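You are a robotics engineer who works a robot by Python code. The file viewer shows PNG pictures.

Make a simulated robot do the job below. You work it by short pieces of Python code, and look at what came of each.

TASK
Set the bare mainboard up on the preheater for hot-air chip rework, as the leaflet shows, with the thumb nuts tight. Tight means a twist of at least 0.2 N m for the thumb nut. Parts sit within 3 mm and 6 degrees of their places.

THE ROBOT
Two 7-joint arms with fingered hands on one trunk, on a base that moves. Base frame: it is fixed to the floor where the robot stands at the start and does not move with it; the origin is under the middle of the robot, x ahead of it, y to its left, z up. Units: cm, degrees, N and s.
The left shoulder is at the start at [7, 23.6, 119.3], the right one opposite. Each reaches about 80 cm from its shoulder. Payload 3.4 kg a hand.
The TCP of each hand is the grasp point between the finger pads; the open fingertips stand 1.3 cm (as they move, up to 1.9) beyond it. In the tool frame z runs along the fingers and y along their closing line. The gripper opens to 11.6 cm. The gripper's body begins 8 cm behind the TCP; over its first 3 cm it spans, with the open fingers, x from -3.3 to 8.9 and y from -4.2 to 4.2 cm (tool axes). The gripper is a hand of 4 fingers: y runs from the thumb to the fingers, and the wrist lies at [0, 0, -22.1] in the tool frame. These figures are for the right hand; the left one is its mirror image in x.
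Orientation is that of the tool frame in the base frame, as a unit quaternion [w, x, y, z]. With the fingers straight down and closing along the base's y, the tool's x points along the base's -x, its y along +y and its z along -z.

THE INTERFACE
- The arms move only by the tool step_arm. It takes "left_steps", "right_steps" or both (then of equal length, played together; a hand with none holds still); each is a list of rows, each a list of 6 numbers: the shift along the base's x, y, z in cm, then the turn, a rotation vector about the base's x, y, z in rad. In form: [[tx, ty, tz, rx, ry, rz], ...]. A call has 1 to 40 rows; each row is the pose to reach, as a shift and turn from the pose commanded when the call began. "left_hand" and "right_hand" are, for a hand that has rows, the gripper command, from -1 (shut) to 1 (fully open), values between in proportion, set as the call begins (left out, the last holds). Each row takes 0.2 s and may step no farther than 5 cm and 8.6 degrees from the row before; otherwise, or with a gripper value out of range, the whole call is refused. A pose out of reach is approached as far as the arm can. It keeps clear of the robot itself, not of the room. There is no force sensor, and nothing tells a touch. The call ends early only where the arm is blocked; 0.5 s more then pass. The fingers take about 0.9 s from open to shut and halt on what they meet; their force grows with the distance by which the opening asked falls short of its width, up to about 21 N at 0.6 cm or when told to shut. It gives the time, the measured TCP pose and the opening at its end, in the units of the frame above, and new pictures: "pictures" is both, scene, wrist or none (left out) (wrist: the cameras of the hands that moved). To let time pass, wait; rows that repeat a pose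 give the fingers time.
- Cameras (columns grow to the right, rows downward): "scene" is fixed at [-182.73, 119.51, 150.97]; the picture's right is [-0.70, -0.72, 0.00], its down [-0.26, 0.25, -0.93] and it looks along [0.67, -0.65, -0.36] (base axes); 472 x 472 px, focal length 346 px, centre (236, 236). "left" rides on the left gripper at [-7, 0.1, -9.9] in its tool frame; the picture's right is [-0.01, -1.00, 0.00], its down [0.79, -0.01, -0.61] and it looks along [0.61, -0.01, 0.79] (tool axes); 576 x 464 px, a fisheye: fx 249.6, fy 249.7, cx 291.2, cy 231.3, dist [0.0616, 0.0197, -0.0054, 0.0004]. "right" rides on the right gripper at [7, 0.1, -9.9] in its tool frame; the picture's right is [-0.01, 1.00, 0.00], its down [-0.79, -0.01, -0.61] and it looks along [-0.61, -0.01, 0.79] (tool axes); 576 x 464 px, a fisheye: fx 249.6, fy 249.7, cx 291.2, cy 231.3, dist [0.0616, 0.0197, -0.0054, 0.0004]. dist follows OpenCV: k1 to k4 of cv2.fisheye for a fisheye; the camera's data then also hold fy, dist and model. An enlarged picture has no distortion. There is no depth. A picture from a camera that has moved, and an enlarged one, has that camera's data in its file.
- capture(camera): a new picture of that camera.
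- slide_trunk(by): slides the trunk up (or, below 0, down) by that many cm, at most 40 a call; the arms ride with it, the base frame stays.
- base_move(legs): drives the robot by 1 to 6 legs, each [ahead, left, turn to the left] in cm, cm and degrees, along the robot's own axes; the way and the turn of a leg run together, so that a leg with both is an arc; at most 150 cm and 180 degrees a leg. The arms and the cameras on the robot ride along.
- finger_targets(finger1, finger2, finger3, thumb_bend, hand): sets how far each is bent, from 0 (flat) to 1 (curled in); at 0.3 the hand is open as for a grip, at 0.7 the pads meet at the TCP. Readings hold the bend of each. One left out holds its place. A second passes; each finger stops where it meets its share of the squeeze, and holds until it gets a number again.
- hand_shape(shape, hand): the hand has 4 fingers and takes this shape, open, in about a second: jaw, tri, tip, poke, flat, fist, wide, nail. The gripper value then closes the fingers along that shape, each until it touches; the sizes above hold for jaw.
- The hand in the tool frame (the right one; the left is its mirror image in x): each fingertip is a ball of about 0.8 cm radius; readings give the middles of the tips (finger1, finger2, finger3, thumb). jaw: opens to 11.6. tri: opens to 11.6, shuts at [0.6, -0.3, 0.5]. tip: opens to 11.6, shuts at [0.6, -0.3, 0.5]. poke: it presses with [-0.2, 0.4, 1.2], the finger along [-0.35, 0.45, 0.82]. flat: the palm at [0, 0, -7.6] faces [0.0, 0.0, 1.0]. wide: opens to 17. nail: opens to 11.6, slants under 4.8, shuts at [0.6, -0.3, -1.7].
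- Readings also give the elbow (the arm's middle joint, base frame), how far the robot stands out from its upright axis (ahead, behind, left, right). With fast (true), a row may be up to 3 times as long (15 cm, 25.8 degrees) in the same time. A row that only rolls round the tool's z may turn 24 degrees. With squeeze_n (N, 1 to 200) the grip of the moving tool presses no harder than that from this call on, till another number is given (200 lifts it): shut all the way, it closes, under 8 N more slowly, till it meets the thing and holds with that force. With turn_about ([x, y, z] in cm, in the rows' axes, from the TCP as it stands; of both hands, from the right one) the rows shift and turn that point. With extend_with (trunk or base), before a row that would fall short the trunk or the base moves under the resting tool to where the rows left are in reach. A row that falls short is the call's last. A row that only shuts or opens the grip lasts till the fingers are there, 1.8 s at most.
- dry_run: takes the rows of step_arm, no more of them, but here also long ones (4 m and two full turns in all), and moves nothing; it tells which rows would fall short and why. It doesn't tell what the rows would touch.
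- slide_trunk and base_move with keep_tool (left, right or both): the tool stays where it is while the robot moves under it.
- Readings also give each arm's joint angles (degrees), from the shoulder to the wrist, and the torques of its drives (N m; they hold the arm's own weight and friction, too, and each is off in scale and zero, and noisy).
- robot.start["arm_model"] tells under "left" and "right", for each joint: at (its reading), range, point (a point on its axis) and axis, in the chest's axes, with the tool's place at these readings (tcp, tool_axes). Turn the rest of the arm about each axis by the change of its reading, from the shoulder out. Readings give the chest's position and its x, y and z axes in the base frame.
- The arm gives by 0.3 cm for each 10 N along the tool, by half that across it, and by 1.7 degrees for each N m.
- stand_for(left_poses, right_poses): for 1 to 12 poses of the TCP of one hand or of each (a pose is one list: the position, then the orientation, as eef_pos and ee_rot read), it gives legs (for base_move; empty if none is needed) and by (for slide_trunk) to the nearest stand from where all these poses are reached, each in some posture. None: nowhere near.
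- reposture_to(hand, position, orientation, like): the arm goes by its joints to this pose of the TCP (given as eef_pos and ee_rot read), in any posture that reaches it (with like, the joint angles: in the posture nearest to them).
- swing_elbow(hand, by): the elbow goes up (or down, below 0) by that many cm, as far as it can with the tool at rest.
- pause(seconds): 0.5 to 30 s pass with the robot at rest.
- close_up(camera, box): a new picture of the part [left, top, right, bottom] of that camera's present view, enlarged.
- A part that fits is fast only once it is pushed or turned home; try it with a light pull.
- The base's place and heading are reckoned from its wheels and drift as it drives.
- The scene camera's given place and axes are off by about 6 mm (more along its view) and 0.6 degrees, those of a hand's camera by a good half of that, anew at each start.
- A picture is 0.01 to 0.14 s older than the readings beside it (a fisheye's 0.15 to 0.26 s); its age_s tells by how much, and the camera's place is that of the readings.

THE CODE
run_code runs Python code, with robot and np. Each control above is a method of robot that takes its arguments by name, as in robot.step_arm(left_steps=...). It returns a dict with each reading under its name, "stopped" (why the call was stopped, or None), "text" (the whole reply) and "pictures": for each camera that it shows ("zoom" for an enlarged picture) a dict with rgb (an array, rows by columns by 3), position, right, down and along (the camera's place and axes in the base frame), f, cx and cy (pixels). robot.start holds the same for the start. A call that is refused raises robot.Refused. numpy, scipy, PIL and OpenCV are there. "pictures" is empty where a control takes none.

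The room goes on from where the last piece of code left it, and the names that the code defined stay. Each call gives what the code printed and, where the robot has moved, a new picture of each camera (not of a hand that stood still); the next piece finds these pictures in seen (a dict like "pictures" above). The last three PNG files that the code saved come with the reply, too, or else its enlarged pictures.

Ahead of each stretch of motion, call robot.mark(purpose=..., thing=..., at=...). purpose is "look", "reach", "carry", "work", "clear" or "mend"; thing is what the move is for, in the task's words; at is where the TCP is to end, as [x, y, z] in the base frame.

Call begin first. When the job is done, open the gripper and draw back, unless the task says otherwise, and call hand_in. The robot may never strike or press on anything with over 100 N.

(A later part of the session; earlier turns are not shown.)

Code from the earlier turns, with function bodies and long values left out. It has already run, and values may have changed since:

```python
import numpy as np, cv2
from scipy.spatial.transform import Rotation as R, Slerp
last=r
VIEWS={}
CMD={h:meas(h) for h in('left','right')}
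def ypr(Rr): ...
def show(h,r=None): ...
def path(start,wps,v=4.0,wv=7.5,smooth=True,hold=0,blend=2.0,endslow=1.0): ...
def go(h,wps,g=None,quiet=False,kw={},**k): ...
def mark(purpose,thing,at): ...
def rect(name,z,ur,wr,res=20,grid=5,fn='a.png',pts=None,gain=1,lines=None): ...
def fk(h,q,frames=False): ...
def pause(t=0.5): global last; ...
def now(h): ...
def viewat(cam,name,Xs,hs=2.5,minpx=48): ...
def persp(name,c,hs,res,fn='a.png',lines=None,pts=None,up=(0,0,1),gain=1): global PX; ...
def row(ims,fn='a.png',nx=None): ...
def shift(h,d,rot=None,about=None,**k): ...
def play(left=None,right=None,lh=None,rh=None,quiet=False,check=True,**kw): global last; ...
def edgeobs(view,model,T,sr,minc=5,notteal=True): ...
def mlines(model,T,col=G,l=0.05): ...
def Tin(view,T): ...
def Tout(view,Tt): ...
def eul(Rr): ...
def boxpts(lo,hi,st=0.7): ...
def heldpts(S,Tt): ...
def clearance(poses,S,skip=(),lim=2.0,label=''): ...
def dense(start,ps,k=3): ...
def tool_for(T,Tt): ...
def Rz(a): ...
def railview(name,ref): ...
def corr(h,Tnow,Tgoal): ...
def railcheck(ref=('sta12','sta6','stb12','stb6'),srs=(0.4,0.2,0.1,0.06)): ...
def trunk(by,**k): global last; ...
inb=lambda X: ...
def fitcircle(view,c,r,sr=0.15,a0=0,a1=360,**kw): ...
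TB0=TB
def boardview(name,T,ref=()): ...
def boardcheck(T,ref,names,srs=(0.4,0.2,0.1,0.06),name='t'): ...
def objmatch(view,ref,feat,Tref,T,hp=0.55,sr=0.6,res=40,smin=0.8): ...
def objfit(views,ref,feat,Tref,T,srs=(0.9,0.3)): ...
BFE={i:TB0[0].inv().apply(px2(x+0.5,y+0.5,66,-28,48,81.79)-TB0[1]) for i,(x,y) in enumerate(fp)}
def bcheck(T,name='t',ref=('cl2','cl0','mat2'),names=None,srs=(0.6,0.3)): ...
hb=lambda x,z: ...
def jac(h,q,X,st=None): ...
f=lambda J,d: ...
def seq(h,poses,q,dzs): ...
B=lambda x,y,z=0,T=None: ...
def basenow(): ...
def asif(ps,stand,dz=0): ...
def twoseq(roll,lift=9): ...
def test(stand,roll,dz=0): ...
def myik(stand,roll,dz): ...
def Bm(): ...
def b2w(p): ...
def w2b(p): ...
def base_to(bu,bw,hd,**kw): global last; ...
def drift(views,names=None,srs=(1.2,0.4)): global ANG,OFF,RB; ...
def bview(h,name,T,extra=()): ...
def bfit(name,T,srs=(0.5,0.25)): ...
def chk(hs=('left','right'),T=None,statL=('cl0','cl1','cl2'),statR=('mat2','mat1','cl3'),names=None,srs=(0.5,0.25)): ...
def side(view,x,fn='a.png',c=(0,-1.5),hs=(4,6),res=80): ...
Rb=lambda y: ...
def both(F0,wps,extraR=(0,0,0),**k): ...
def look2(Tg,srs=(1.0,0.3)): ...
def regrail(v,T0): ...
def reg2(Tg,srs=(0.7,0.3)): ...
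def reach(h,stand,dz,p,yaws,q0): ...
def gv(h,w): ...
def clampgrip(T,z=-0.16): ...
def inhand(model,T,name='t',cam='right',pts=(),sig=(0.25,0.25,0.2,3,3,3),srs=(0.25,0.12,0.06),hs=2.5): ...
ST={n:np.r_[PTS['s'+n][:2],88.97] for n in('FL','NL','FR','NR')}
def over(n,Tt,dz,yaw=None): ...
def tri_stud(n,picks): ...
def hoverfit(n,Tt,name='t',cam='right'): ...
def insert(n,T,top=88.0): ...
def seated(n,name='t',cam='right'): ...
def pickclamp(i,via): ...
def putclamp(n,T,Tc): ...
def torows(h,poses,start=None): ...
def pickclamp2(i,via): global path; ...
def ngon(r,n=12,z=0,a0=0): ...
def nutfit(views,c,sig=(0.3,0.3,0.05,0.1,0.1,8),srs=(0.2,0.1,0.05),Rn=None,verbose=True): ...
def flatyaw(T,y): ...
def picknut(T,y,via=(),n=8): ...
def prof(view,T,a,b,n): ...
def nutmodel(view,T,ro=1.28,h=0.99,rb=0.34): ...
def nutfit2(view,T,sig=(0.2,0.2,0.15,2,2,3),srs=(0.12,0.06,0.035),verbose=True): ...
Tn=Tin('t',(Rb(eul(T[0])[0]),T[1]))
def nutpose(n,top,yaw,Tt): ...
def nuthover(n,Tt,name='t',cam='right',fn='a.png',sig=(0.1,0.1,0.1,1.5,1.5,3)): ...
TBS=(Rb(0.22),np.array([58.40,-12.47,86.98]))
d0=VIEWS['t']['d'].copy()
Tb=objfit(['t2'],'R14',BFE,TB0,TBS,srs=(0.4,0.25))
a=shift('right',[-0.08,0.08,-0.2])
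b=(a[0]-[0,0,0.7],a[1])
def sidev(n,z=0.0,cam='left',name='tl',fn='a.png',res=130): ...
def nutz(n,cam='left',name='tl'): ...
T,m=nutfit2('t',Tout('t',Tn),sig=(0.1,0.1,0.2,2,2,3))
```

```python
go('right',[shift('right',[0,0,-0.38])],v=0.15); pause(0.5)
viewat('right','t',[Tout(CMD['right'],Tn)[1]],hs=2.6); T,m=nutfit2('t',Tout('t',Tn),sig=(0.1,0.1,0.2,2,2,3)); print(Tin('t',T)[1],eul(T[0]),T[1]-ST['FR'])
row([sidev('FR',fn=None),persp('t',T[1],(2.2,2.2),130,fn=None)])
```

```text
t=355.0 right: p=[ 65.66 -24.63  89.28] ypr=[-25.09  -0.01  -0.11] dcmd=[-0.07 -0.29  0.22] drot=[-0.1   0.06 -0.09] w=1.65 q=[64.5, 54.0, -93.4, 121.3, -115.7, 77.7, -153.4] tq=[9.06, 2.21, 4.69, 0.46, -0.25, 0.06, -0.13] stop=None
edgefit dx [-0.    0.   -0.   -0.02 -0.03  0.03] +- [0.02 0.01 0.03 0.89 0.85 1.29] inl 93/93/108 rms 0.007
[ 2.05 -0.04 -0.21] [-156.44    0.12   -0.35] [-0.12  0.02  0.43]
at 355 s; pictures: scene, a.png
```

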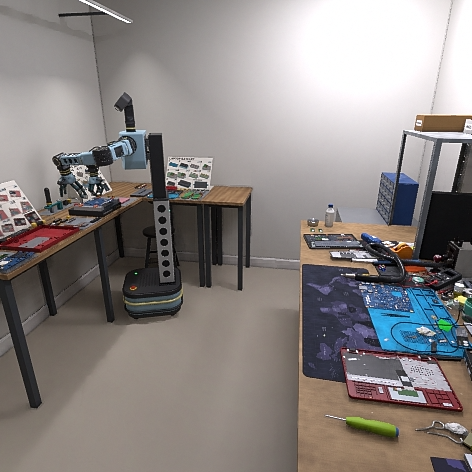

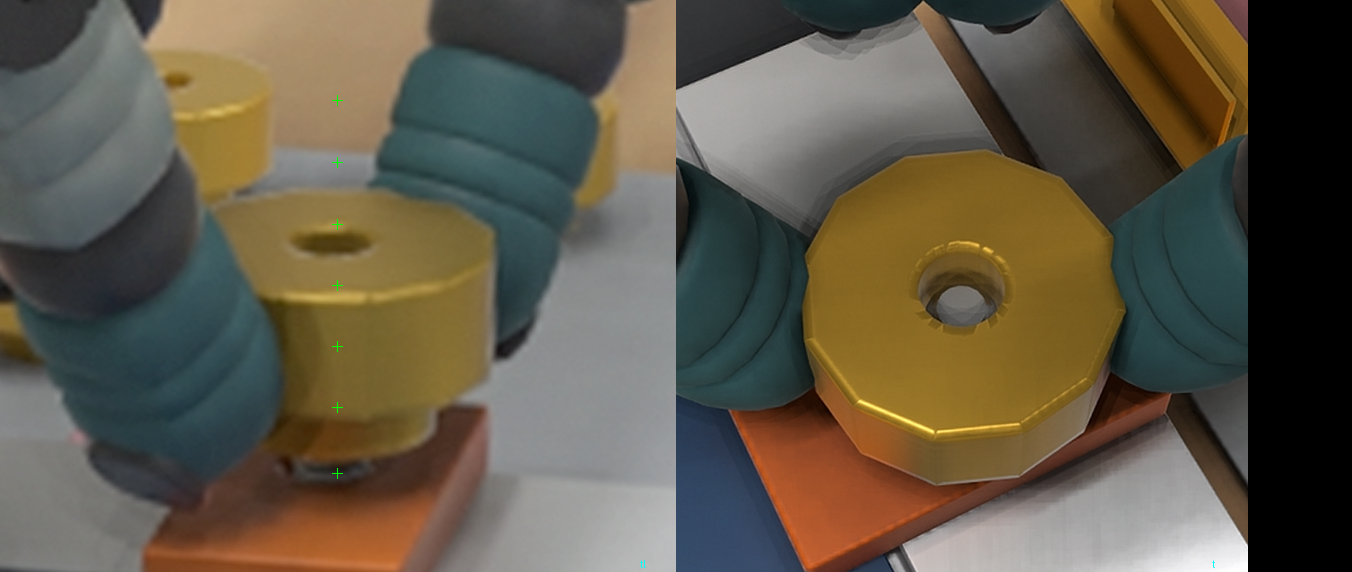

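```python
def spin(h,off,y0,y1,dz=0,step=20,start=None):
    """rows that turn the tool about the vertical through the tool point off, from yaw y0 to y1"""
    P,Q=CMD[h] if start is None else start; c=P+Q.apply(off); L=abs(y1-y0)/step; n=int(np.ceil(L+1.5))
    tt=np.linspace(0,n,400); vv=np.minimum(1,np.minimum(tt/1.5,(n-tt)/1.5)); ss=np.cumsum(vv); ss/=ss[-1]
    out=[]
    for s in np.interp(np.arange(1,n+1),tt,ss):
        Qs=Rb((y1-y0)*s)*Q; out.append((c+[0,0,dz*s]-Qs.apply(off),Qs))
    return out
offN=np.array([2.02,-0.05,0.3]); mark('work','thumb nut',CMD['right'][0])
ps=spin('right',offN,335,30,dz=-0.04,step=18); print(len(ps))
play(right=ps,fast=True); pause(0.5); print(last['right_fingertips'])
Tprev=Tin('t',T)
viewat('right','t',[Tout(CMD['right'],Tn)[1]],hs=2.6); T,m=nutfit2('t',Tout('t',Tprev),sig=(0.1,0.1,0.2,2,2,5)); print(Tin('t',T)[1],eul(T[0]),T[1]-ST['FR'])
row([sidev('FR',fn=None),persp('t',T[1],(2.2,2.2),130,fn=None)])
```

```text
19
t=359.7 right: p=[ 65.57 -22.73  89.12] ypr=[30.07 -0.06 -0.1 ] dcmd=[-0.03 -0.24  0.1 ] drot=[-0.11  0.01  0.07] w=1.66 q=[27.2, 41.7, -52.7, 118.9, -133.0, 98.7, 139.2] tq=[8.71, 2.09, 4.87, 2.78, -0.12, 0.03, -0.06] stop=None
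[[1.88, 1.75, 0.4], [-1.87, 0.82, 0.32], [-1.94, -0.36, 0.21], [1.77, -1.75, 0.4]]
edgefit dx [ 0.    0.   -0.    0.02 -0.06  0.16] +- [0.02 0.01 0.04 0.94 1.   1.63] inl 73/73/108 rms 0.010
[ 2.04 -0.04 -0.29] [-96.4   0.1  -0.8] [-0.18 -0.05  0.44]
at 360 s; pictures: scene, right, a.png
```

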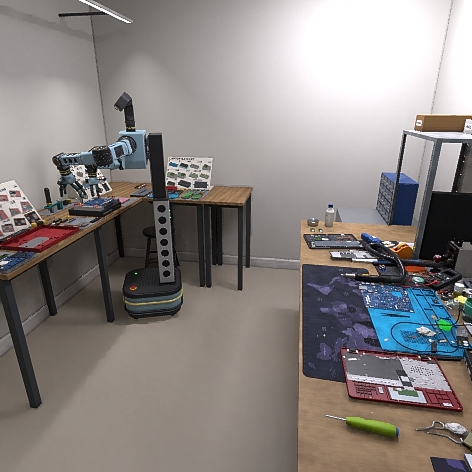

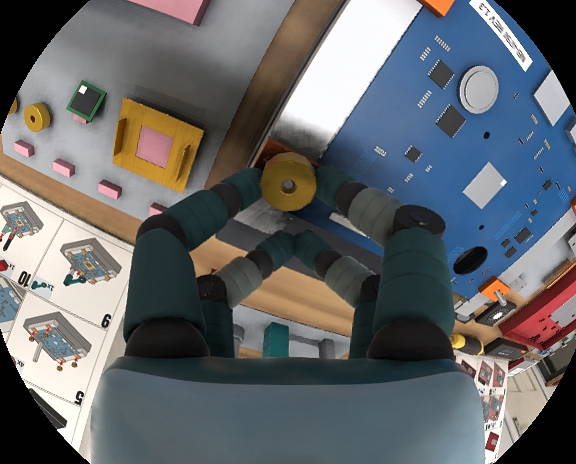

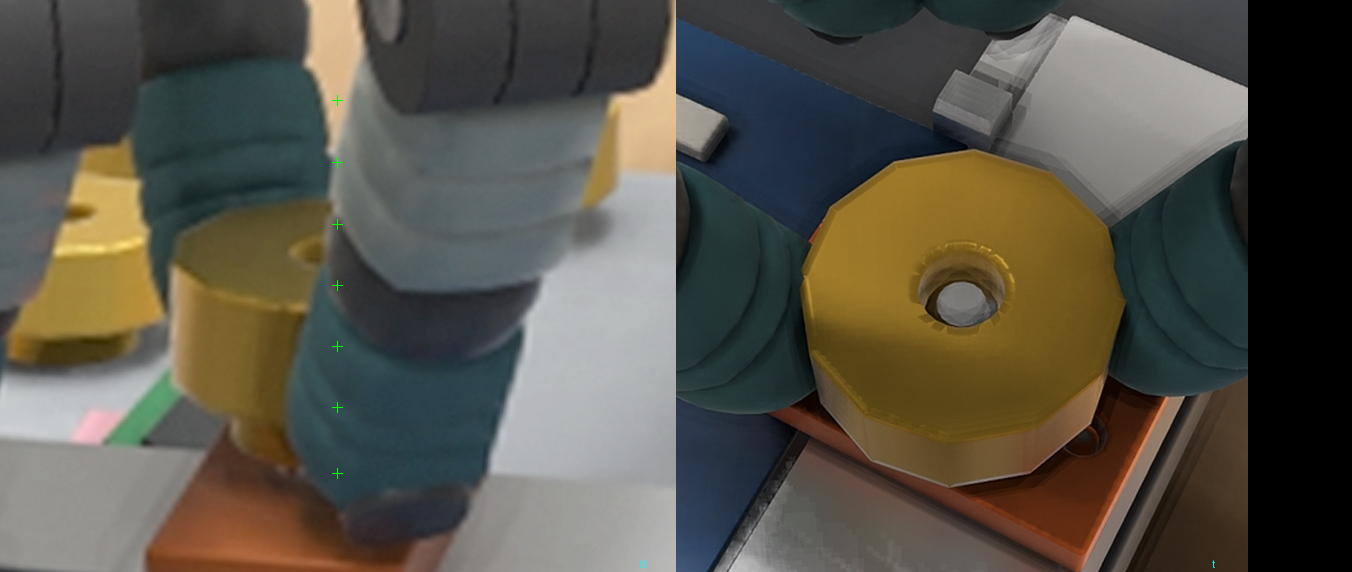

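```python
offN=np.array([2.0,-0.03,0.3]); YAW={'right':30}
def back(h,y1,dz=0,w=3.3):
    ps=[CMD[h]]+spin(h,offN,YAW[h],y1,dz=dz,step=24); play(**{h:ps,h[0]+'h':gv(h,w)},fast=True,quiet=True); YAW[h]=y1
def stroke(h,y1,n=10,step=22,quiet=False):
    ps=[CMD[h]]+spin(h,offN,YAW[h],y1,dz=-0.1*(YAW[h]-y1)/360,step=step); play(**{h:ps,h[0]+'h':-1},fast=True,squeeze_n=n,quiet=quiet); YAW[h]=y1
    print('   tips',last[h+'_fingertips'][0],last[h+'_fingertips'][3])
back('right',345,dz=0.33); show('right'); stroke('right',25); pause(0.5)
def held(name='t',Tt=None):
    P,Q=now('right'); Tt=Tt or (Q.inv()*R.identity(),np.array([2.02,-0.04,0.05])); Tg=Tout((P,Q),Tt); viewat('right',name,[Tg[1]],hs=2.6); best=None
    for a in(0,10,20):
        T,m=nutfit2(name,(Rb(a),Tg[1]),sig=(0.1,0.1,0.25,0.5,0.5,6),verbose=False); X=T[0].apply([k[0] for k in m])+T[1]; ok,o_,N,Y=edgeobs(name,m,T,0.04); sc=(ok&(np.abs(((X-o_)*N).sum(1))<0.012)).sum()
        if best is None or sc>best[0]: best=(sc,T)
    T=best[1]; print('nut in tool',Tin(name,T)[1],'phase in hand',round((eul(T[0])[0]-ypr(Q)[0])%30,1),'abs phase',round(eul(T[0])[0]%30,1),'score',best[0]); return T
T=held()
row([sidev('FR',fn=None),persp('t',T[1],(2.2,2.2),130,fn=None)])
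```

```text
t=364.6 right: p=[ 65.8  -24.22  89.48] ypr=[-15.02  -0.15  -0.21] dcmd=[-0.02 -0.22  0.13] drot=[-0.16  0.2  -0.02] w=3.37 q=[65.9, 53.3, -94.7, 120.8, -115.2, 77.3, -163.0] tq=[10.0, 1.07, 5.48, 1.39, 0.1, -0.09, -0.14] stop=None
t=369.5 right: p=[ 65.67 -22.91  89.24] ypr=[24.98 -0.3   0.17] dcmd=[-0.01 -0.27 -0.02] drot=[ 0.03  0.34 -0.02] w=1.35 q=[26.2, 41.3, -51.0, 118.9, -133.3, 99.5, 143.3] tq=[8.94, 1.72, 3.93, 2.56, -0.12, -0.35, -0.06] stop=None
   tips [1.84, 1.67, 0.48] [1.81, -1.82, 0.43]
nut in tool [ 2.04 -0.07 -0.01] phase in hand 22.7 abs phase 17.7 score 71
at 370 s; pictures: scene, right, a.png
```

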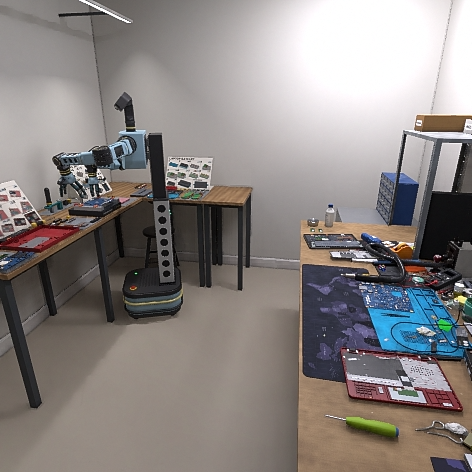

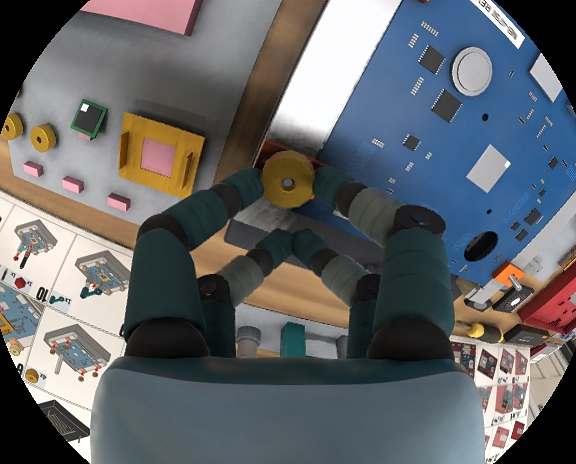

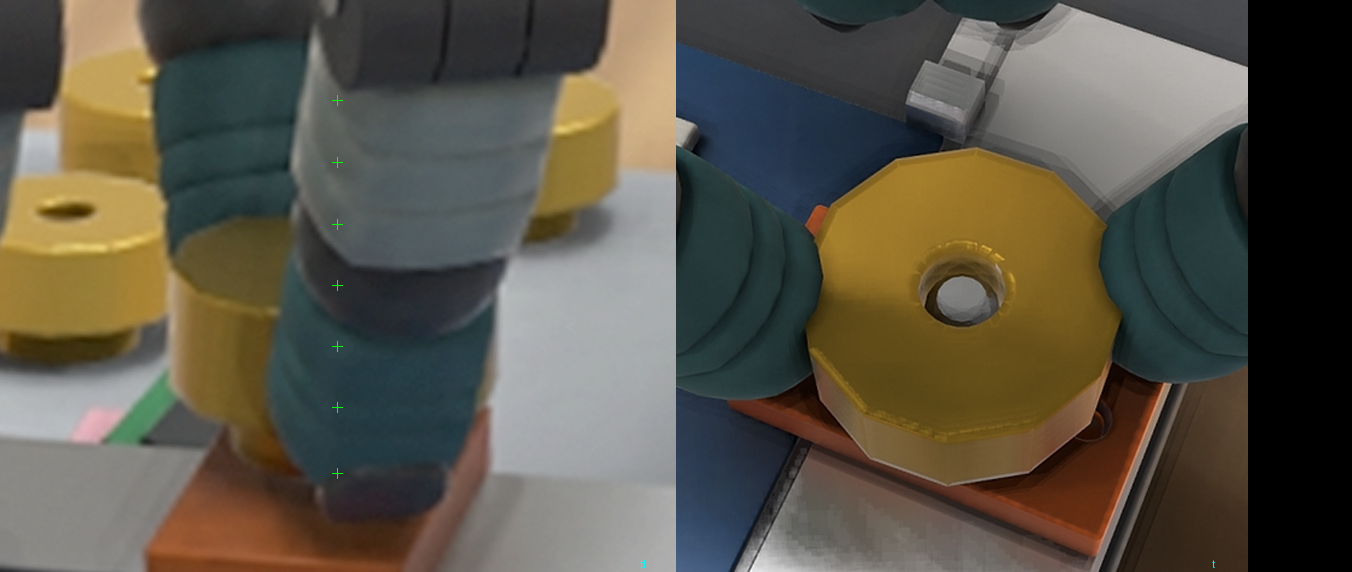

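```python
for i in range(2):
    back('right',345); stroke('right',25)
pause(0.5); show('right'); T=held()
row([sidev('FR',fn=None),persp('t',T[1],(2.2,2.2),130,fn=None)])
```

```text
t=379.0 right: p=[ 65.6  -22.89  89.2 ] ypr=[25.14  0.02  0.26] dcmd=[-0.08 -0.25  0.03] drot=[0.24 0.09 0.14] w=1.33 q=[27.0, 42.2, -52.2, 119.2, -132.6, 98.5, 144.0] tq=[9.01, 3.47, 5.75, 3.5, -0.33, 0.13, -0.09] stop=None
   tips [1.92, 1.77, 0.5] [1.78, -1.84, 0.3]
t=388.0 right: p=[ 65.62 -22.91  89.09] ypr=[24.98 -0.35  0.07] dcmd=[-0.06 -0.27  0.01] drot=[-0.08  0.35 -0.02] w=1.39 q=[27.2, 42.0, -52.5, 118.7, -132.6, 98.5, 144.0] tq=[8.75, 1.62, 5.29, 3.01, -0.19, -0.56, -0.06] stop=None
   tips [1.9, 1.67, 0.35] [1.89, -1.87, 0.39]
t=388.5 right: p=[ 65.62 -22.91  89.09] ypr=[24.98 -0.35  0.07] dcmd=[-0.06 -0.27  0.01] drot=[-0.08  0.35 -0.02] w=1.39 q=[27.2, 42.0, -52.5, 118.7, -132.6, 98.6, 144.1] tq=[9.2, 2.04, 4.7, 3.55, -0.27, -0.62, -0.05] stop=None
nut in tool [ 1.99 -0.04 -0.05] phase in hand 5.1 abs phase 30.0 score 70
at 389 s; pictures: scene, a.png
```

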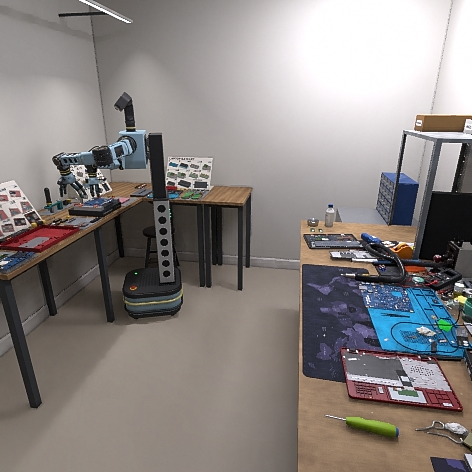

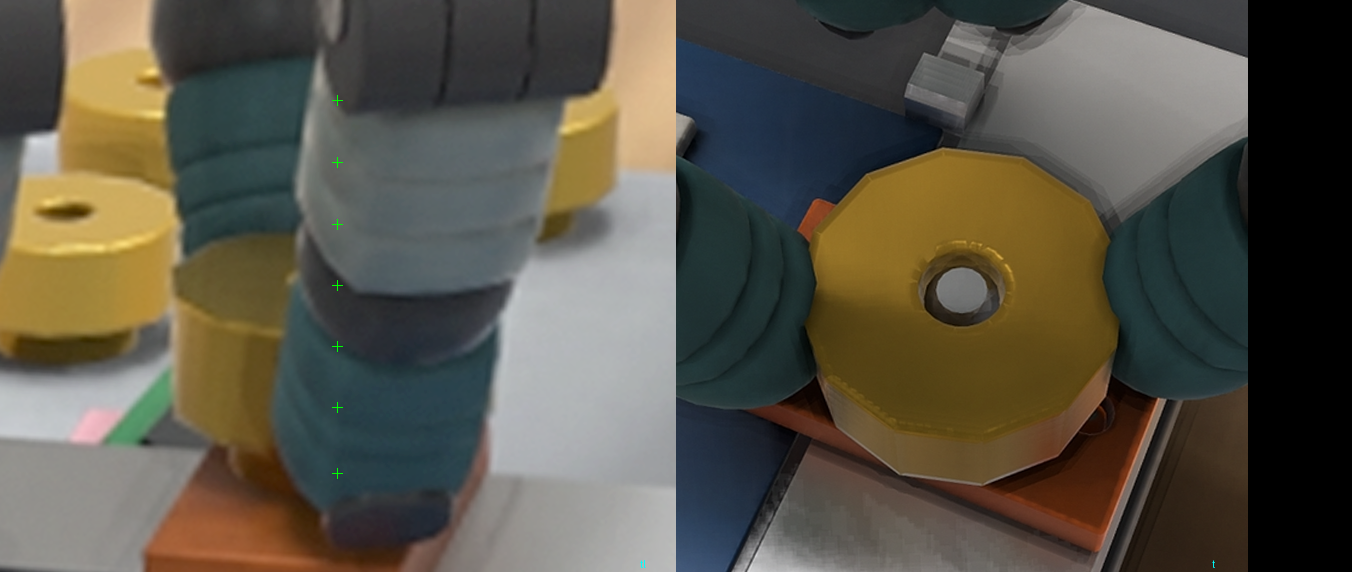

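```python
def tq(h,n=3):
    a=[last[h+'_joint torques']]
    for i in range(n-1): a.append(robot.capture(camera=h).get(h+'_joint torques',a[-1]))
    return np.mean(a,0)
back('right',345,dz=0.03); show('right')
stroke('right',245,n=200,step=15); T=held()
r=robot.capture(camera='right'); print([k for k in r if k!='pictures'])
```

```text
t=392.9 right: p=[ 65.74 -24.2   89.19] ypr=[-14.67  -0.     0.  ] dcmd=[-0.09 -0.2   0.08] drot=[-0.   -0.    0.33] w=3.49 q=[66.3, 53.1, -95.9, 120.7, -115.6, 76.5, -162.9] tq=[10.07, 1.56, 5.48, 1.88, 0.05, -0.02, -0.16] stop=None
t=396.2 right: p=[ 63.1  -25.57  89.26] ypr=[-114.82    0.23   -0.1 ] dcmd=[ 0.03 -0.23  0.17] drot=[-0.17  0.19  0.18] w=1.7 q=[53.9, 56.2, -85.5, 126.6, -121.4, 81.7, -62.3] tq=[7.81, 2.82, 4.14, 1.9, 0.12, 0.36, -0.03] stop=None
   tips [1.93, 1.71, 0.29] [1.79, -1.65, 0.29]
nut in tool [ 2.02  0.02 -0.04] phase in hand 22.2 abs phase 27.3 score 79
['stopped', 'text', 'taken']
at 396 s; pictures: scene, right, 2040_zoom.png
```

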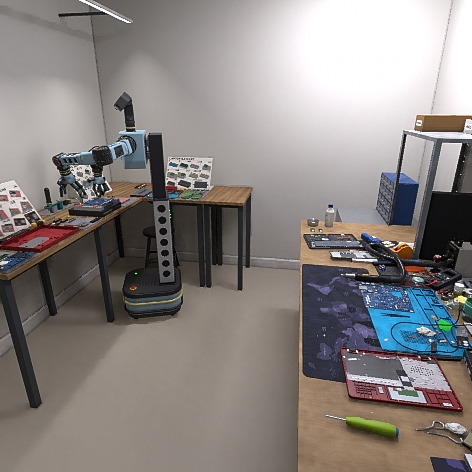

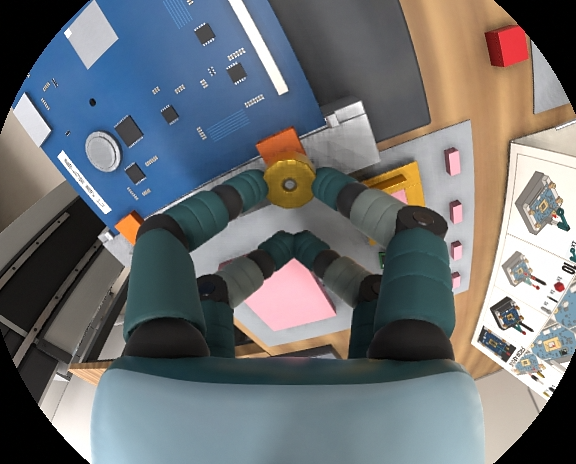

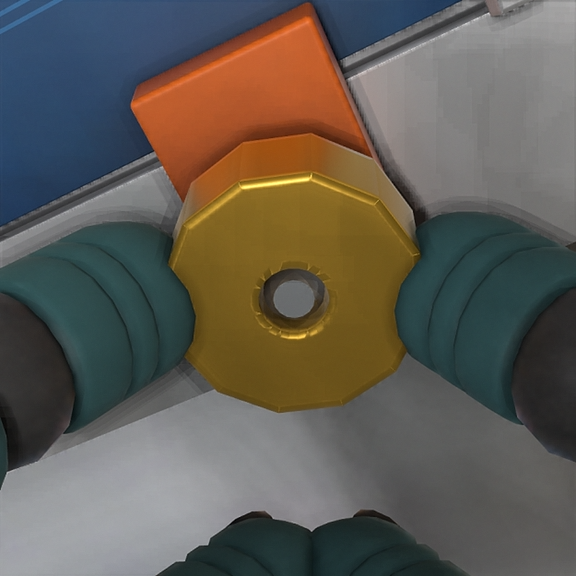

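```python
def turn(h,y1,step=15):
    ps=spin(h,offN,YAW[h],y1,dz=-0.05*(YAW[h]-y1)/360,step=step); play(**{h:ps},fast=True); YAW[h]=y1
    print('   tips',last[h+'_fingertips'][0],last[h+'_fingertips'][3])
turn('right',140); pause(0.5); show('right'); T=held()
row([sidev('FR',fn=None),persp('t',T[1],(2.2,2.2),130,fn=None)])
```

```text
t=398.4 right: p=[ 62.33 -22.37  89.2 ] ypr=[140.23  -0.02   0.46] dcmd=[-0.01 -0.12  0.13] drot=[-0.36  0.28  0.23] w=1.7 q=[42.3, 47.6, -73.0, 123.8, -126.4, 90.6, 41.9] tq=[6.73, 1.0, 4.03, 3.39, 0.63, -0.08, -0.09] stop=None
   tips [1.93, 1.71, 0.29] [1.79, -1.65, 0.29]
t=398.9 right: p=[ 62.33 -22.37  89.19] ypr=[140.23  -0.01   0.34] dcmd=[-0.01 -0.12  0.12] drot=[-0.27  0.21  0.23] w=1.7 q=[42.3, 47.6, -73.0, 123.8, -126.5, 90.6, 42.0] tq=[7.27, 1.55, 3.75, 3.57, 0.69, -0.16, -0.06] stop=None
nut in tool [ 2.04  0.   -0.04] phase in hand 23.1 abs phase 13.3 score 61
at 399 s; pictures: scene, right, a.png
```

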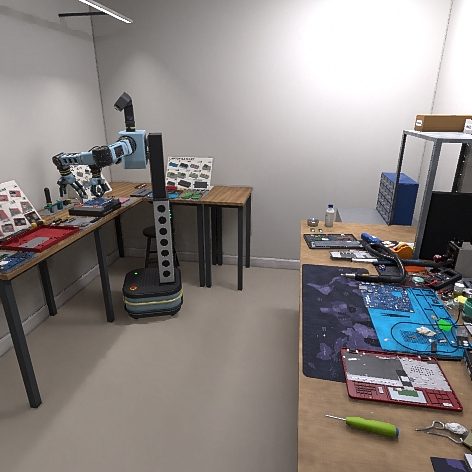

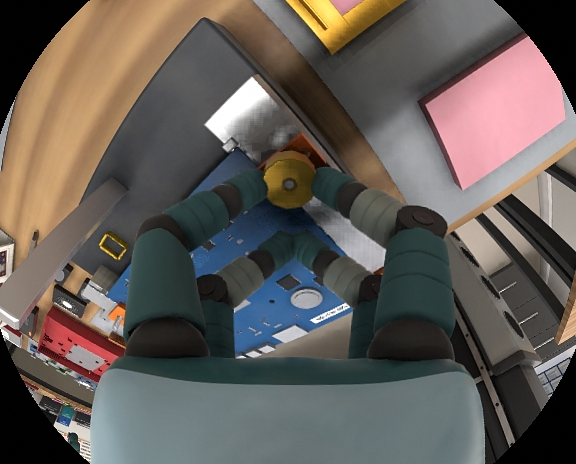

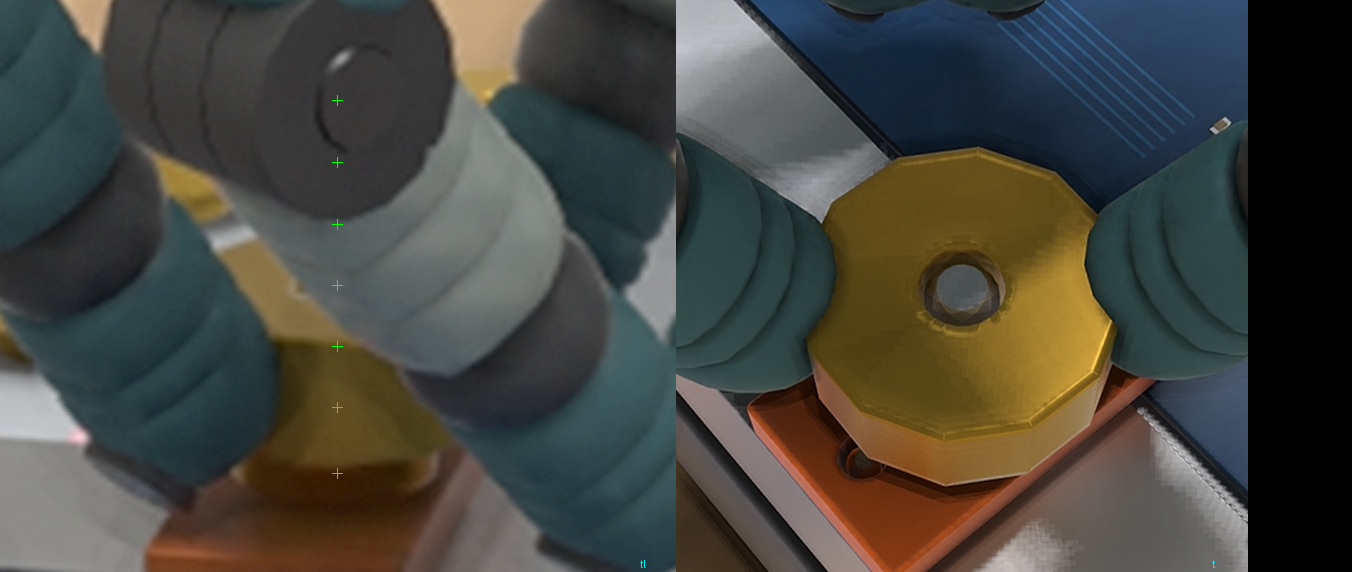

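```python
turn('right',25); pause(0.5); show('right'); T=held()
row([sidev('FR',fn=None),persp('t',T[1],(2.2,2.2),130,fn=None)])
```

```text
t=401.5 right: p=[ 65.63 -22.82  89.12] ypr=[24.98 -0.14  0.21] dcmd=[-0.06 -0.18  0.06] drot=[ 0.14  0.22 -0.02] w=1.69 q=[27.5, 42.5, -53.0, 119.0, -132.4, 97.9, 144.4] tq=[8.57, 2.3, 4.72, 3.5, 0.22, 0.11, -0.06] stop=None
   tips [1.84, 1.61, 0.31] [1.86, -1.73, 0.28]
t=402.0 right: p=[ 65.62 -22.81  89.12] ypr=[24.98 -0.14  0.21] dcmd=[-0.07 -0.17  0.06] drot=[ 0.14  0.22 -0.02] w=1.69 q=[27.5, 42.5, -53.0, 119.0, -132.4, 97.9, 144.4] tq=[8.64, 2.52, 4.74, 3.9, 0.24, 0.01, -0.03] stop=None
nut in tool [ 2.04 -0.03 -0.  ] phase in hand 23.4 abs phase 18.4 score 72
at 402 s; pictures: scene, right, a.png
```

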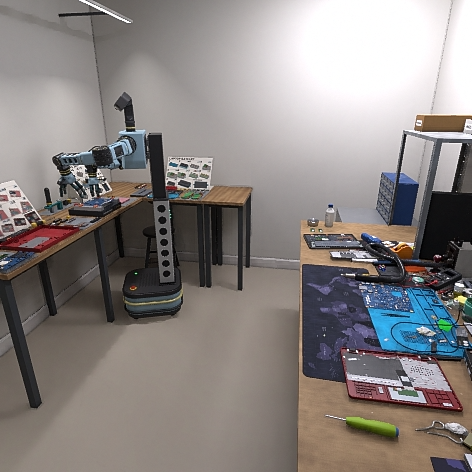

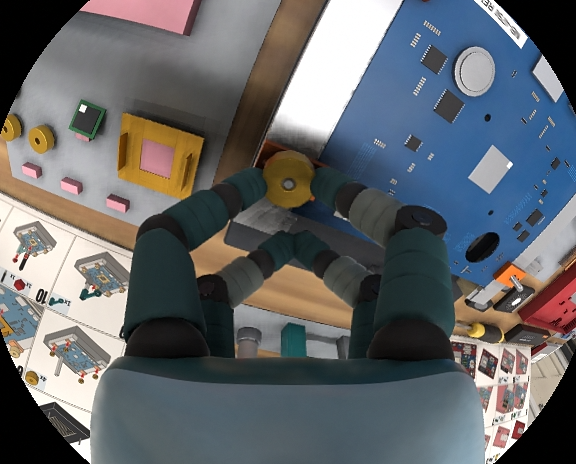

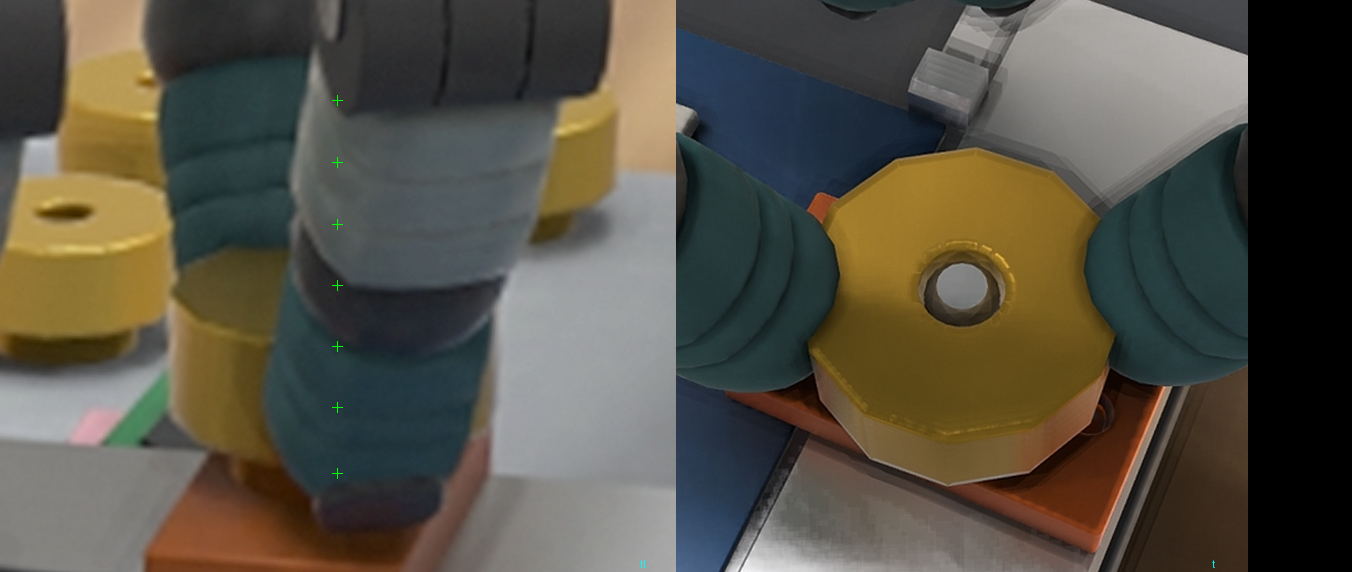

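```python
back('right',345,dz=-0.17); show('right')
stroke('right',260,n=200,step=15); pause(0.5); show('right'); T=held()
row([sidev('FR',fn=None),persp('t',T[1],(2.2,2.2),130,fn=None)])
```

```text
t=406.5 right: p=[ 65.76 -24.3   88.87] ypr=[-14.8   -0.23   0.04] dcmd=[-0.06 -0.3  -0.02] drot=[0.1  0.21 0.2 ] w=3.26 q=[66.7, 53.1, -96.4, 120.4, -115.2, 76.1, -163.0] tq=[9.81, 1.34, 5.57, 1.47, 0.07, -0.11, -0.11] stop=None
t=409.5 right: p=[ 63.48 -26.04  88.83] ypr=[-99.8    0.06  -0.1 ] dcmd=[-0.09 -0.55 -0.03] drot=[-0.04  0.11  0.2 ] w=1.46 q=[56.2, 56.8, -87.7, 125.9, -120.5, 80.2, -77.8] tq=[10.19, -0.69, 7.78, 2.46, -0.39, -1.98, 0.08] stop=None
   tips [1.91, 1.6, 0.38] [1.69, -1.54, 0.28]
t=410.0 right: p=[ 63.47 -26.03  88.83] ypr=[-99.8    0.06  -0.1 ] dcmd=[-0.1  -0.54 -0.03] drot=[-0.04  0.11  0.2 ] w=1.46 q=[56.1, 56.8, -87.7, 125.9, -120.5, 80.2, -77.8] tq=[10.53, 0.11, 7.47, 2.76, -0.44, -2.06, 0.08] stop=None
nut in tool [ 1.99 -0.01  0.32] phase in hand 11.8 abs phase 1.8 score 44
at 410 s; pictures: scene, right, a.png
```

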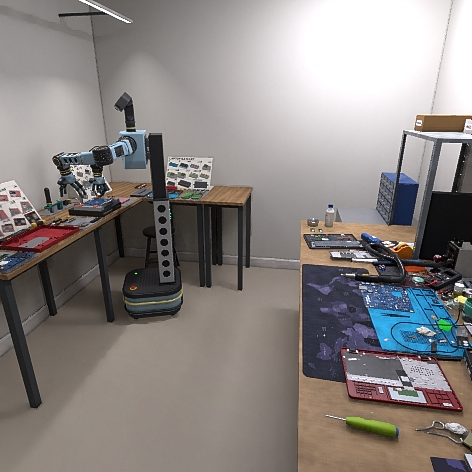

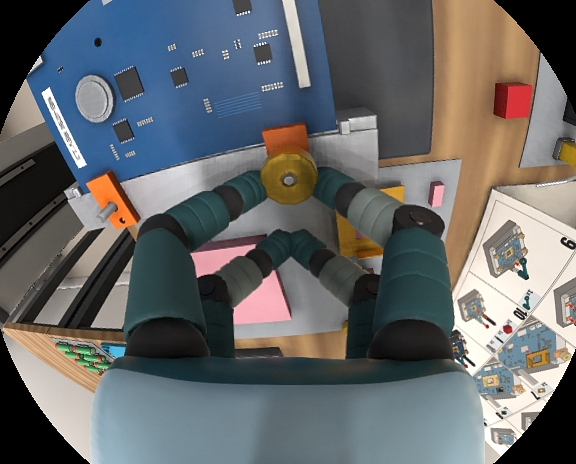

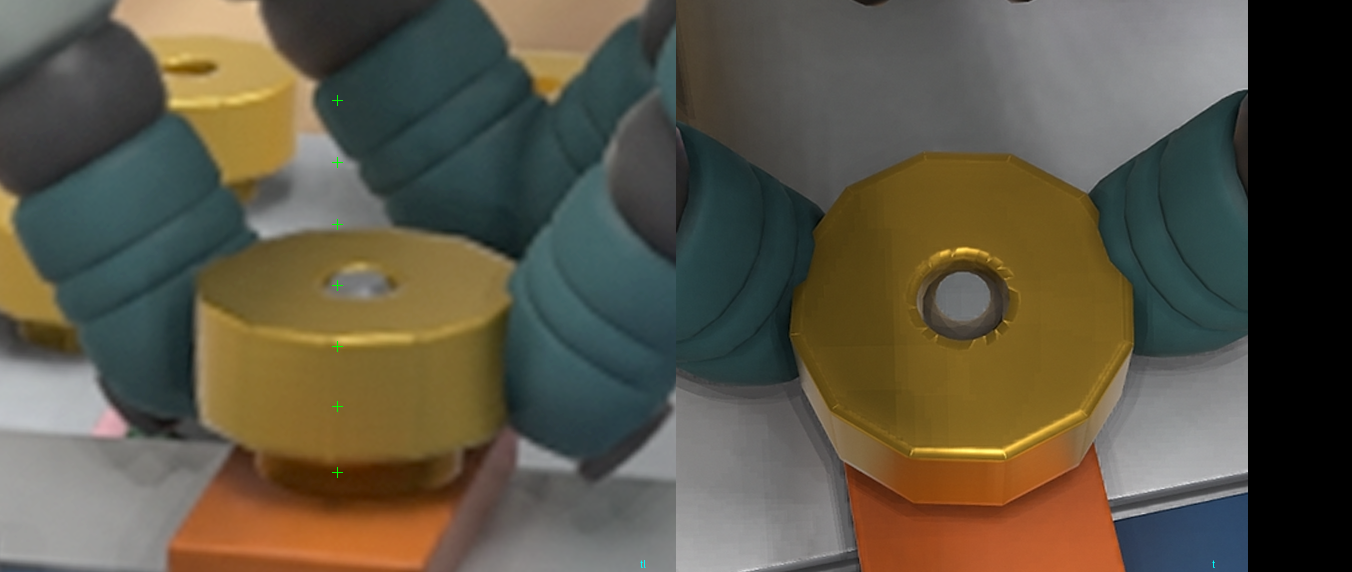

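```python
def wrench(h,base=(0.03,-0.1,-0.1),r=None,at=(2.0,0,0.4)):
    r=last if r is None else r; q=r[h+'_joint angles']; t=np.array(r[h+'_joint torques'])[4:]-base
    P,A,pts,axs=fk(h,q,frames=True); X=P+A@np.array(at)
    M=np.array([[axs[j]@np.cross((X-pts[j])/100,A[:,0]),axs[j]@np.cross((X-pts[j])/100,A[:,1]),axs[j]@A[:,2]] for j in(4,5,6)])
    s=np.linalg.solve(M,t); print('hand on nut: Fx %.1f Fy %.1f N, twist %.3f Nm'%tuple(s)); return s
wrench('right')
def held(name='t',z0=-0.1,x0=2.05,verbose=True):
    P,Q=now('right'); X=P+Q.apply([x0,-0.03,z0]); viewat('right',name,[X],hs=2.6); best=None
    for dx in(-0.15,0,0.2):
      for a in(0,10,20):
        T,m=nutfit2(name,(Rb(a),X+Q.apply([dx,0,0])),sig=(0.12,0.12,0.08,0.3,0.3,6),verbose=False); Y_=T[0].apply([k[0] for k in m])+T[1]; ok,o_,N,Y=edgeobs(name,m,T,0.04); sc=(ok&(np.abs(((Y_-o_)*N).sum(1))<0.012)).sum()
        if best is None or sc>best[0]: best=(sc,T,m)
    T=best[1]; print('nut in tool',Tin(name,T)[1],'phase in hand',round((eul(T[0])[0]-ypr(Q)[0])%30,1),'abs phase',round(eul(T[0])[0]%30,1),'score',best[0]); global MH; MH=best[2]; return T
T=held(z0=-0.2,x0=2.2)
viewat('right','t2',[[63.96,-22.3,87.4],[60,-23.6,87],[67,-23,87]],hs=2.6)
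row([persp('t',T[1],(2.2,2.2),130,fn=None,lines=mlines(MH,T,l=0.02)),rect('t2',87.42,(61,67),(-26.5,-20.5),95,grid=1,fn=None)])
```

```text
hand on nut: Fx 9.0 Fy 0.4 N, twist 0.172 Nm
nut in tool [ 2.37 -0.01 -0.27] phase in hand 11.7 abs phase 1.8 score 74
at 410 s; pictures: a.png
```

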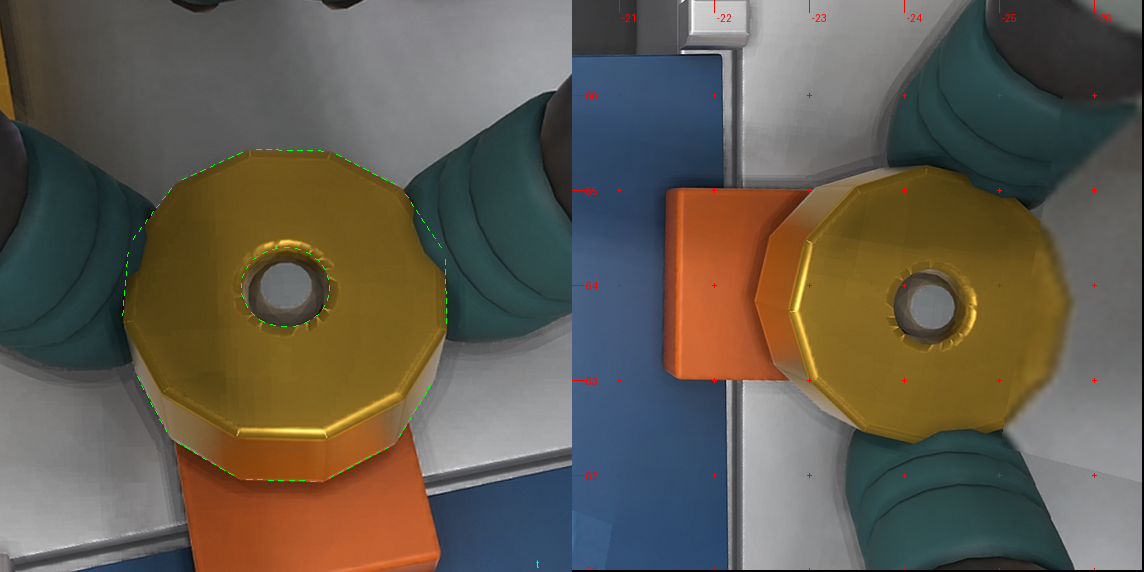

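```python
P,Q=CMD['right']; c=P+Q.apply(offN); offN=np.array([1.85,-0.02,0.3]); tg=(c-Q.apply(offN)+[0,0,0.05],Q)
play(right=[CMD['right'],tg,tg],rh=gv('right',3.3),quiet=True); pause(0.5); show('right'); T=held(z0=-0.15,x0=1.9); base0=np.array(last['right_joint torques'])[4:]
ps=[CMD['right']]+spin('right',offN,260,250,step=5); play(right=ps,rh=-1,squeeze_n=200,quiet=True); YAW['right']=250; pause(0.5); show('right'); wrench('right'); T=held(z0=-0.15,x0=1.9); print(last['right_fingertips'])
persp('t',T[1],(2.2,2.6),150,lines=mlines(MH,T,l=0.02))
```

```text
t=411.9 right: p=[ 63.57 -25.42  88.93] ypr=[-99.8   -0.04  -0.16] dcmd=[-0.01 -0.08  0.02] drot=[0.06 0.15 0.2 ] w=3.38 q=[56.3, 56.4, -87.5, 125.8, -120.3, 80.3, -77.6] tq=[8.41, 2.57, 5.02, 2.21, 0.08, -0.13, -0.18] stop=None
nut in tool [ 1.89 -0.02 -0.11] phase in hand 12.4 abs phase 2.6 score 99
t=414.5 right: p=[ 63.25 -25.42  88.85] ypr=[-109.75    0.07   -0.09] dcmd=[-0.02 -0.17 -0.06] drot=[-0.03  0.11  0.25] w=1.33 q=[55.0, 56.1, -86.4, 126.2, -120.9, 81.1, -67.4] tq=[8.69, 1.86, 5.28, 2.68, 0.2, -0.1, -0.09] stop=None
hand on nut: Fx -0.3 Fy -0.7 N, twist 0.024 Nm
nut in tool [ 1.91  0.01 -0.12] phase in hand 22.2 abs phase 2.4 score 79
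[[1.93, 1.68, 0.36], [-1.87, 0.51, 0.36], [-1.97, -0.44, 0.4], [1.76, -1.7, 0.32]]
at 414 s; pictures: scene, right, a.png
```

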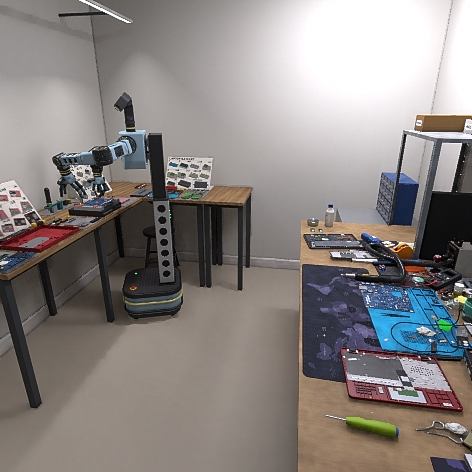

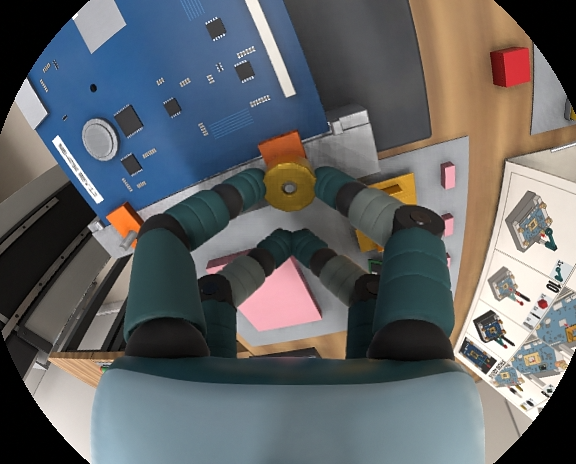

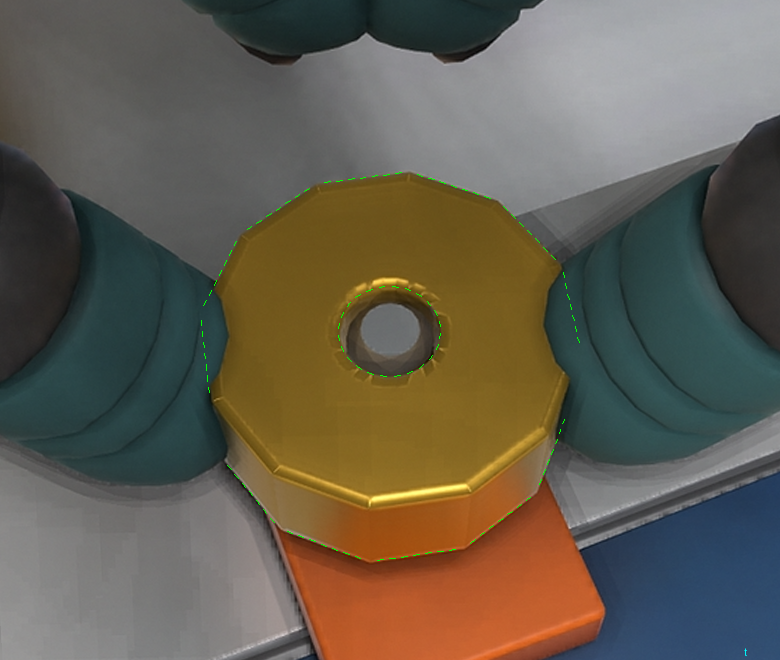

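```python
ps=spin('right',offN,250,240,step=5); play(right=ps); YAW['right']=240; wrench('right'); print(last['right_fingertips'])
pause(0.5); show('right'); wrench('right'); T=held(z0=-0.12,x0=1.9); print(last['right_fingertips'])
persp('t',T[1],(2.2,2.6),150,lines=mlines(MH,T,l=0.02))
```

```text
t=415.8 right: p=[ 62.99 -25.42  89.03] ypr=[-119.37    0.32   -0.02] dcmd=[ 0.01 -0.29  0.12] drot=[-0.27  0.18  0.63] w=1.29 q=[54.9, 55.5, -86.8, 126.2, -121.4, 81.4, -57.1] tq=[8.67, 2.42, 5.26, 2.79, 0.13, 0.1, 0.04] stop=None
hand on nut: Fx -0.9 Fy 0.2 N, twist 0.136 Nm
[[1.93, 1.68, 0.36], [-1.87, 0.51, 0.36], [-1.94, -0.4, 0.43], [1.76, -1.7, 0.32]]
t=416.3 right: p=[ 62.99 -25.42  89.03] ypr=[-119.37    0.32   -0.02] dcmd=[ 0.01 -0.29  0.12] drot=[-0.27  0.18  0.63] w=1.29 q=[54.9, 55.5, -86.8, 126.2, -121.4, 81.4, -57.1] tq=[8.75, 2.97, 5.02, 2.23, 0.24, 0.08, 0.03] stop=None
hand on nut: Fx -1.1 Fy -0.3 N, twist 0.136 Nm
nut in tool [ 1.89  0.01 -0.15] phase in hand 28.9 abs phase 29.5 score 79
[[1.93, 1.68, 0.36], [-1.87, 0.51, 0.36], [-1.94, -0.4, 0.43], [1.76, -1.7, 0.32]]
at 416 s; pictures: scene, right, a.png
```

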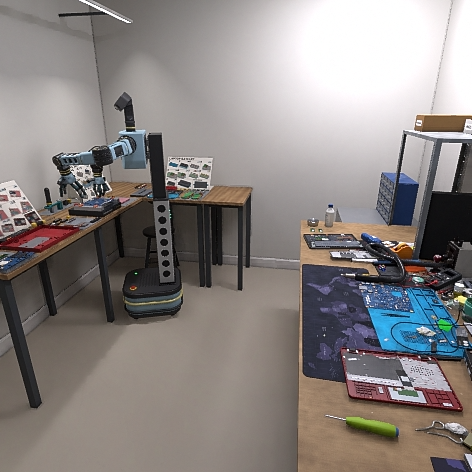

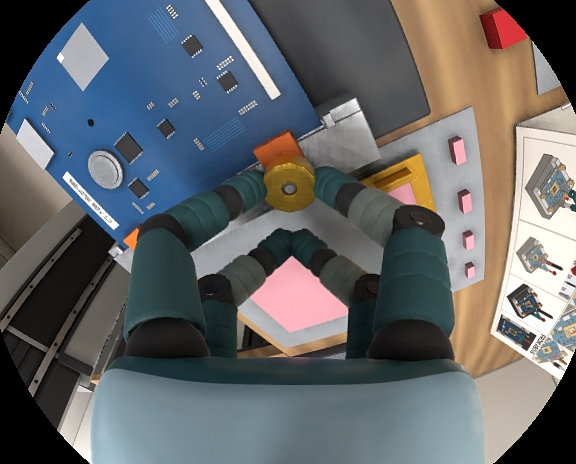

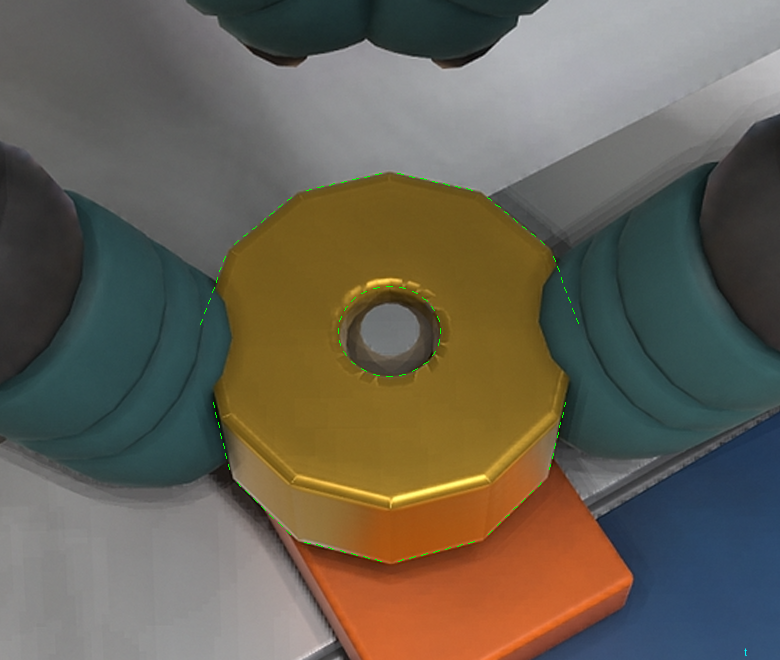

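```python
ps=spin('right',offN,240,225,step=5); play(right=ps); YAW['right']=225; wrench('right')
pause(0.5); show('right'); wrench('right'); T=held(z0=-0.15,x0=1.9); print(last['right_fingertips'])
persp('t',T[1],(2.2,2.6),150,lines=mlines(MH,T,l=0.02))
```

```text
t=417.8 right: p=[ 62.55 -24.89  88.98] ypr=[-134.45    0.15    0.17] dcmd=[-0.04 -0.06  0.07] drot=[-0.23 -0.02  0.55] w=1.29 q=[52.9, 54.8, -85.1, 126.7, -122.6, 82.7, -41.5] tq=[8.6, 2.58, 4.85, 2.7, 0.43, -0.04, 0.03] stop=None
hand on nut: Fx -1.5 Fy -0.9 N, twist 0.149 Nm
t=418.3 right: p=[ 62.55 -24.9   88.97] ypr=[-134.29    0.15    0.17] dcmd=[-0.04 -0.07  0.06] drot=[-0.23 -0.02  0.71] w=1.29 q=[52.9, 54.8, -85.1, 126.7, -122.6, 82.7, -41.5] tq=[8.49, 2.75, 4.55, 2.77, 0.41, 0.0, 0.06] stop=None
hand on nut: Fx -1.5 Fy -0.7 N, twist 0.175 Nm
nut in tool [ 1.89  0.02 -0.14] phase in hand 0.8 abs phase 16.3 score 80
[[1.93, 1.68, 0.36], [-1.87, 0.51, 0.36], [-1.94, -0.4, 0.43], [1.62, -1.68, 0.33]]
at 418 s; pictures: scene, right, a.png
```

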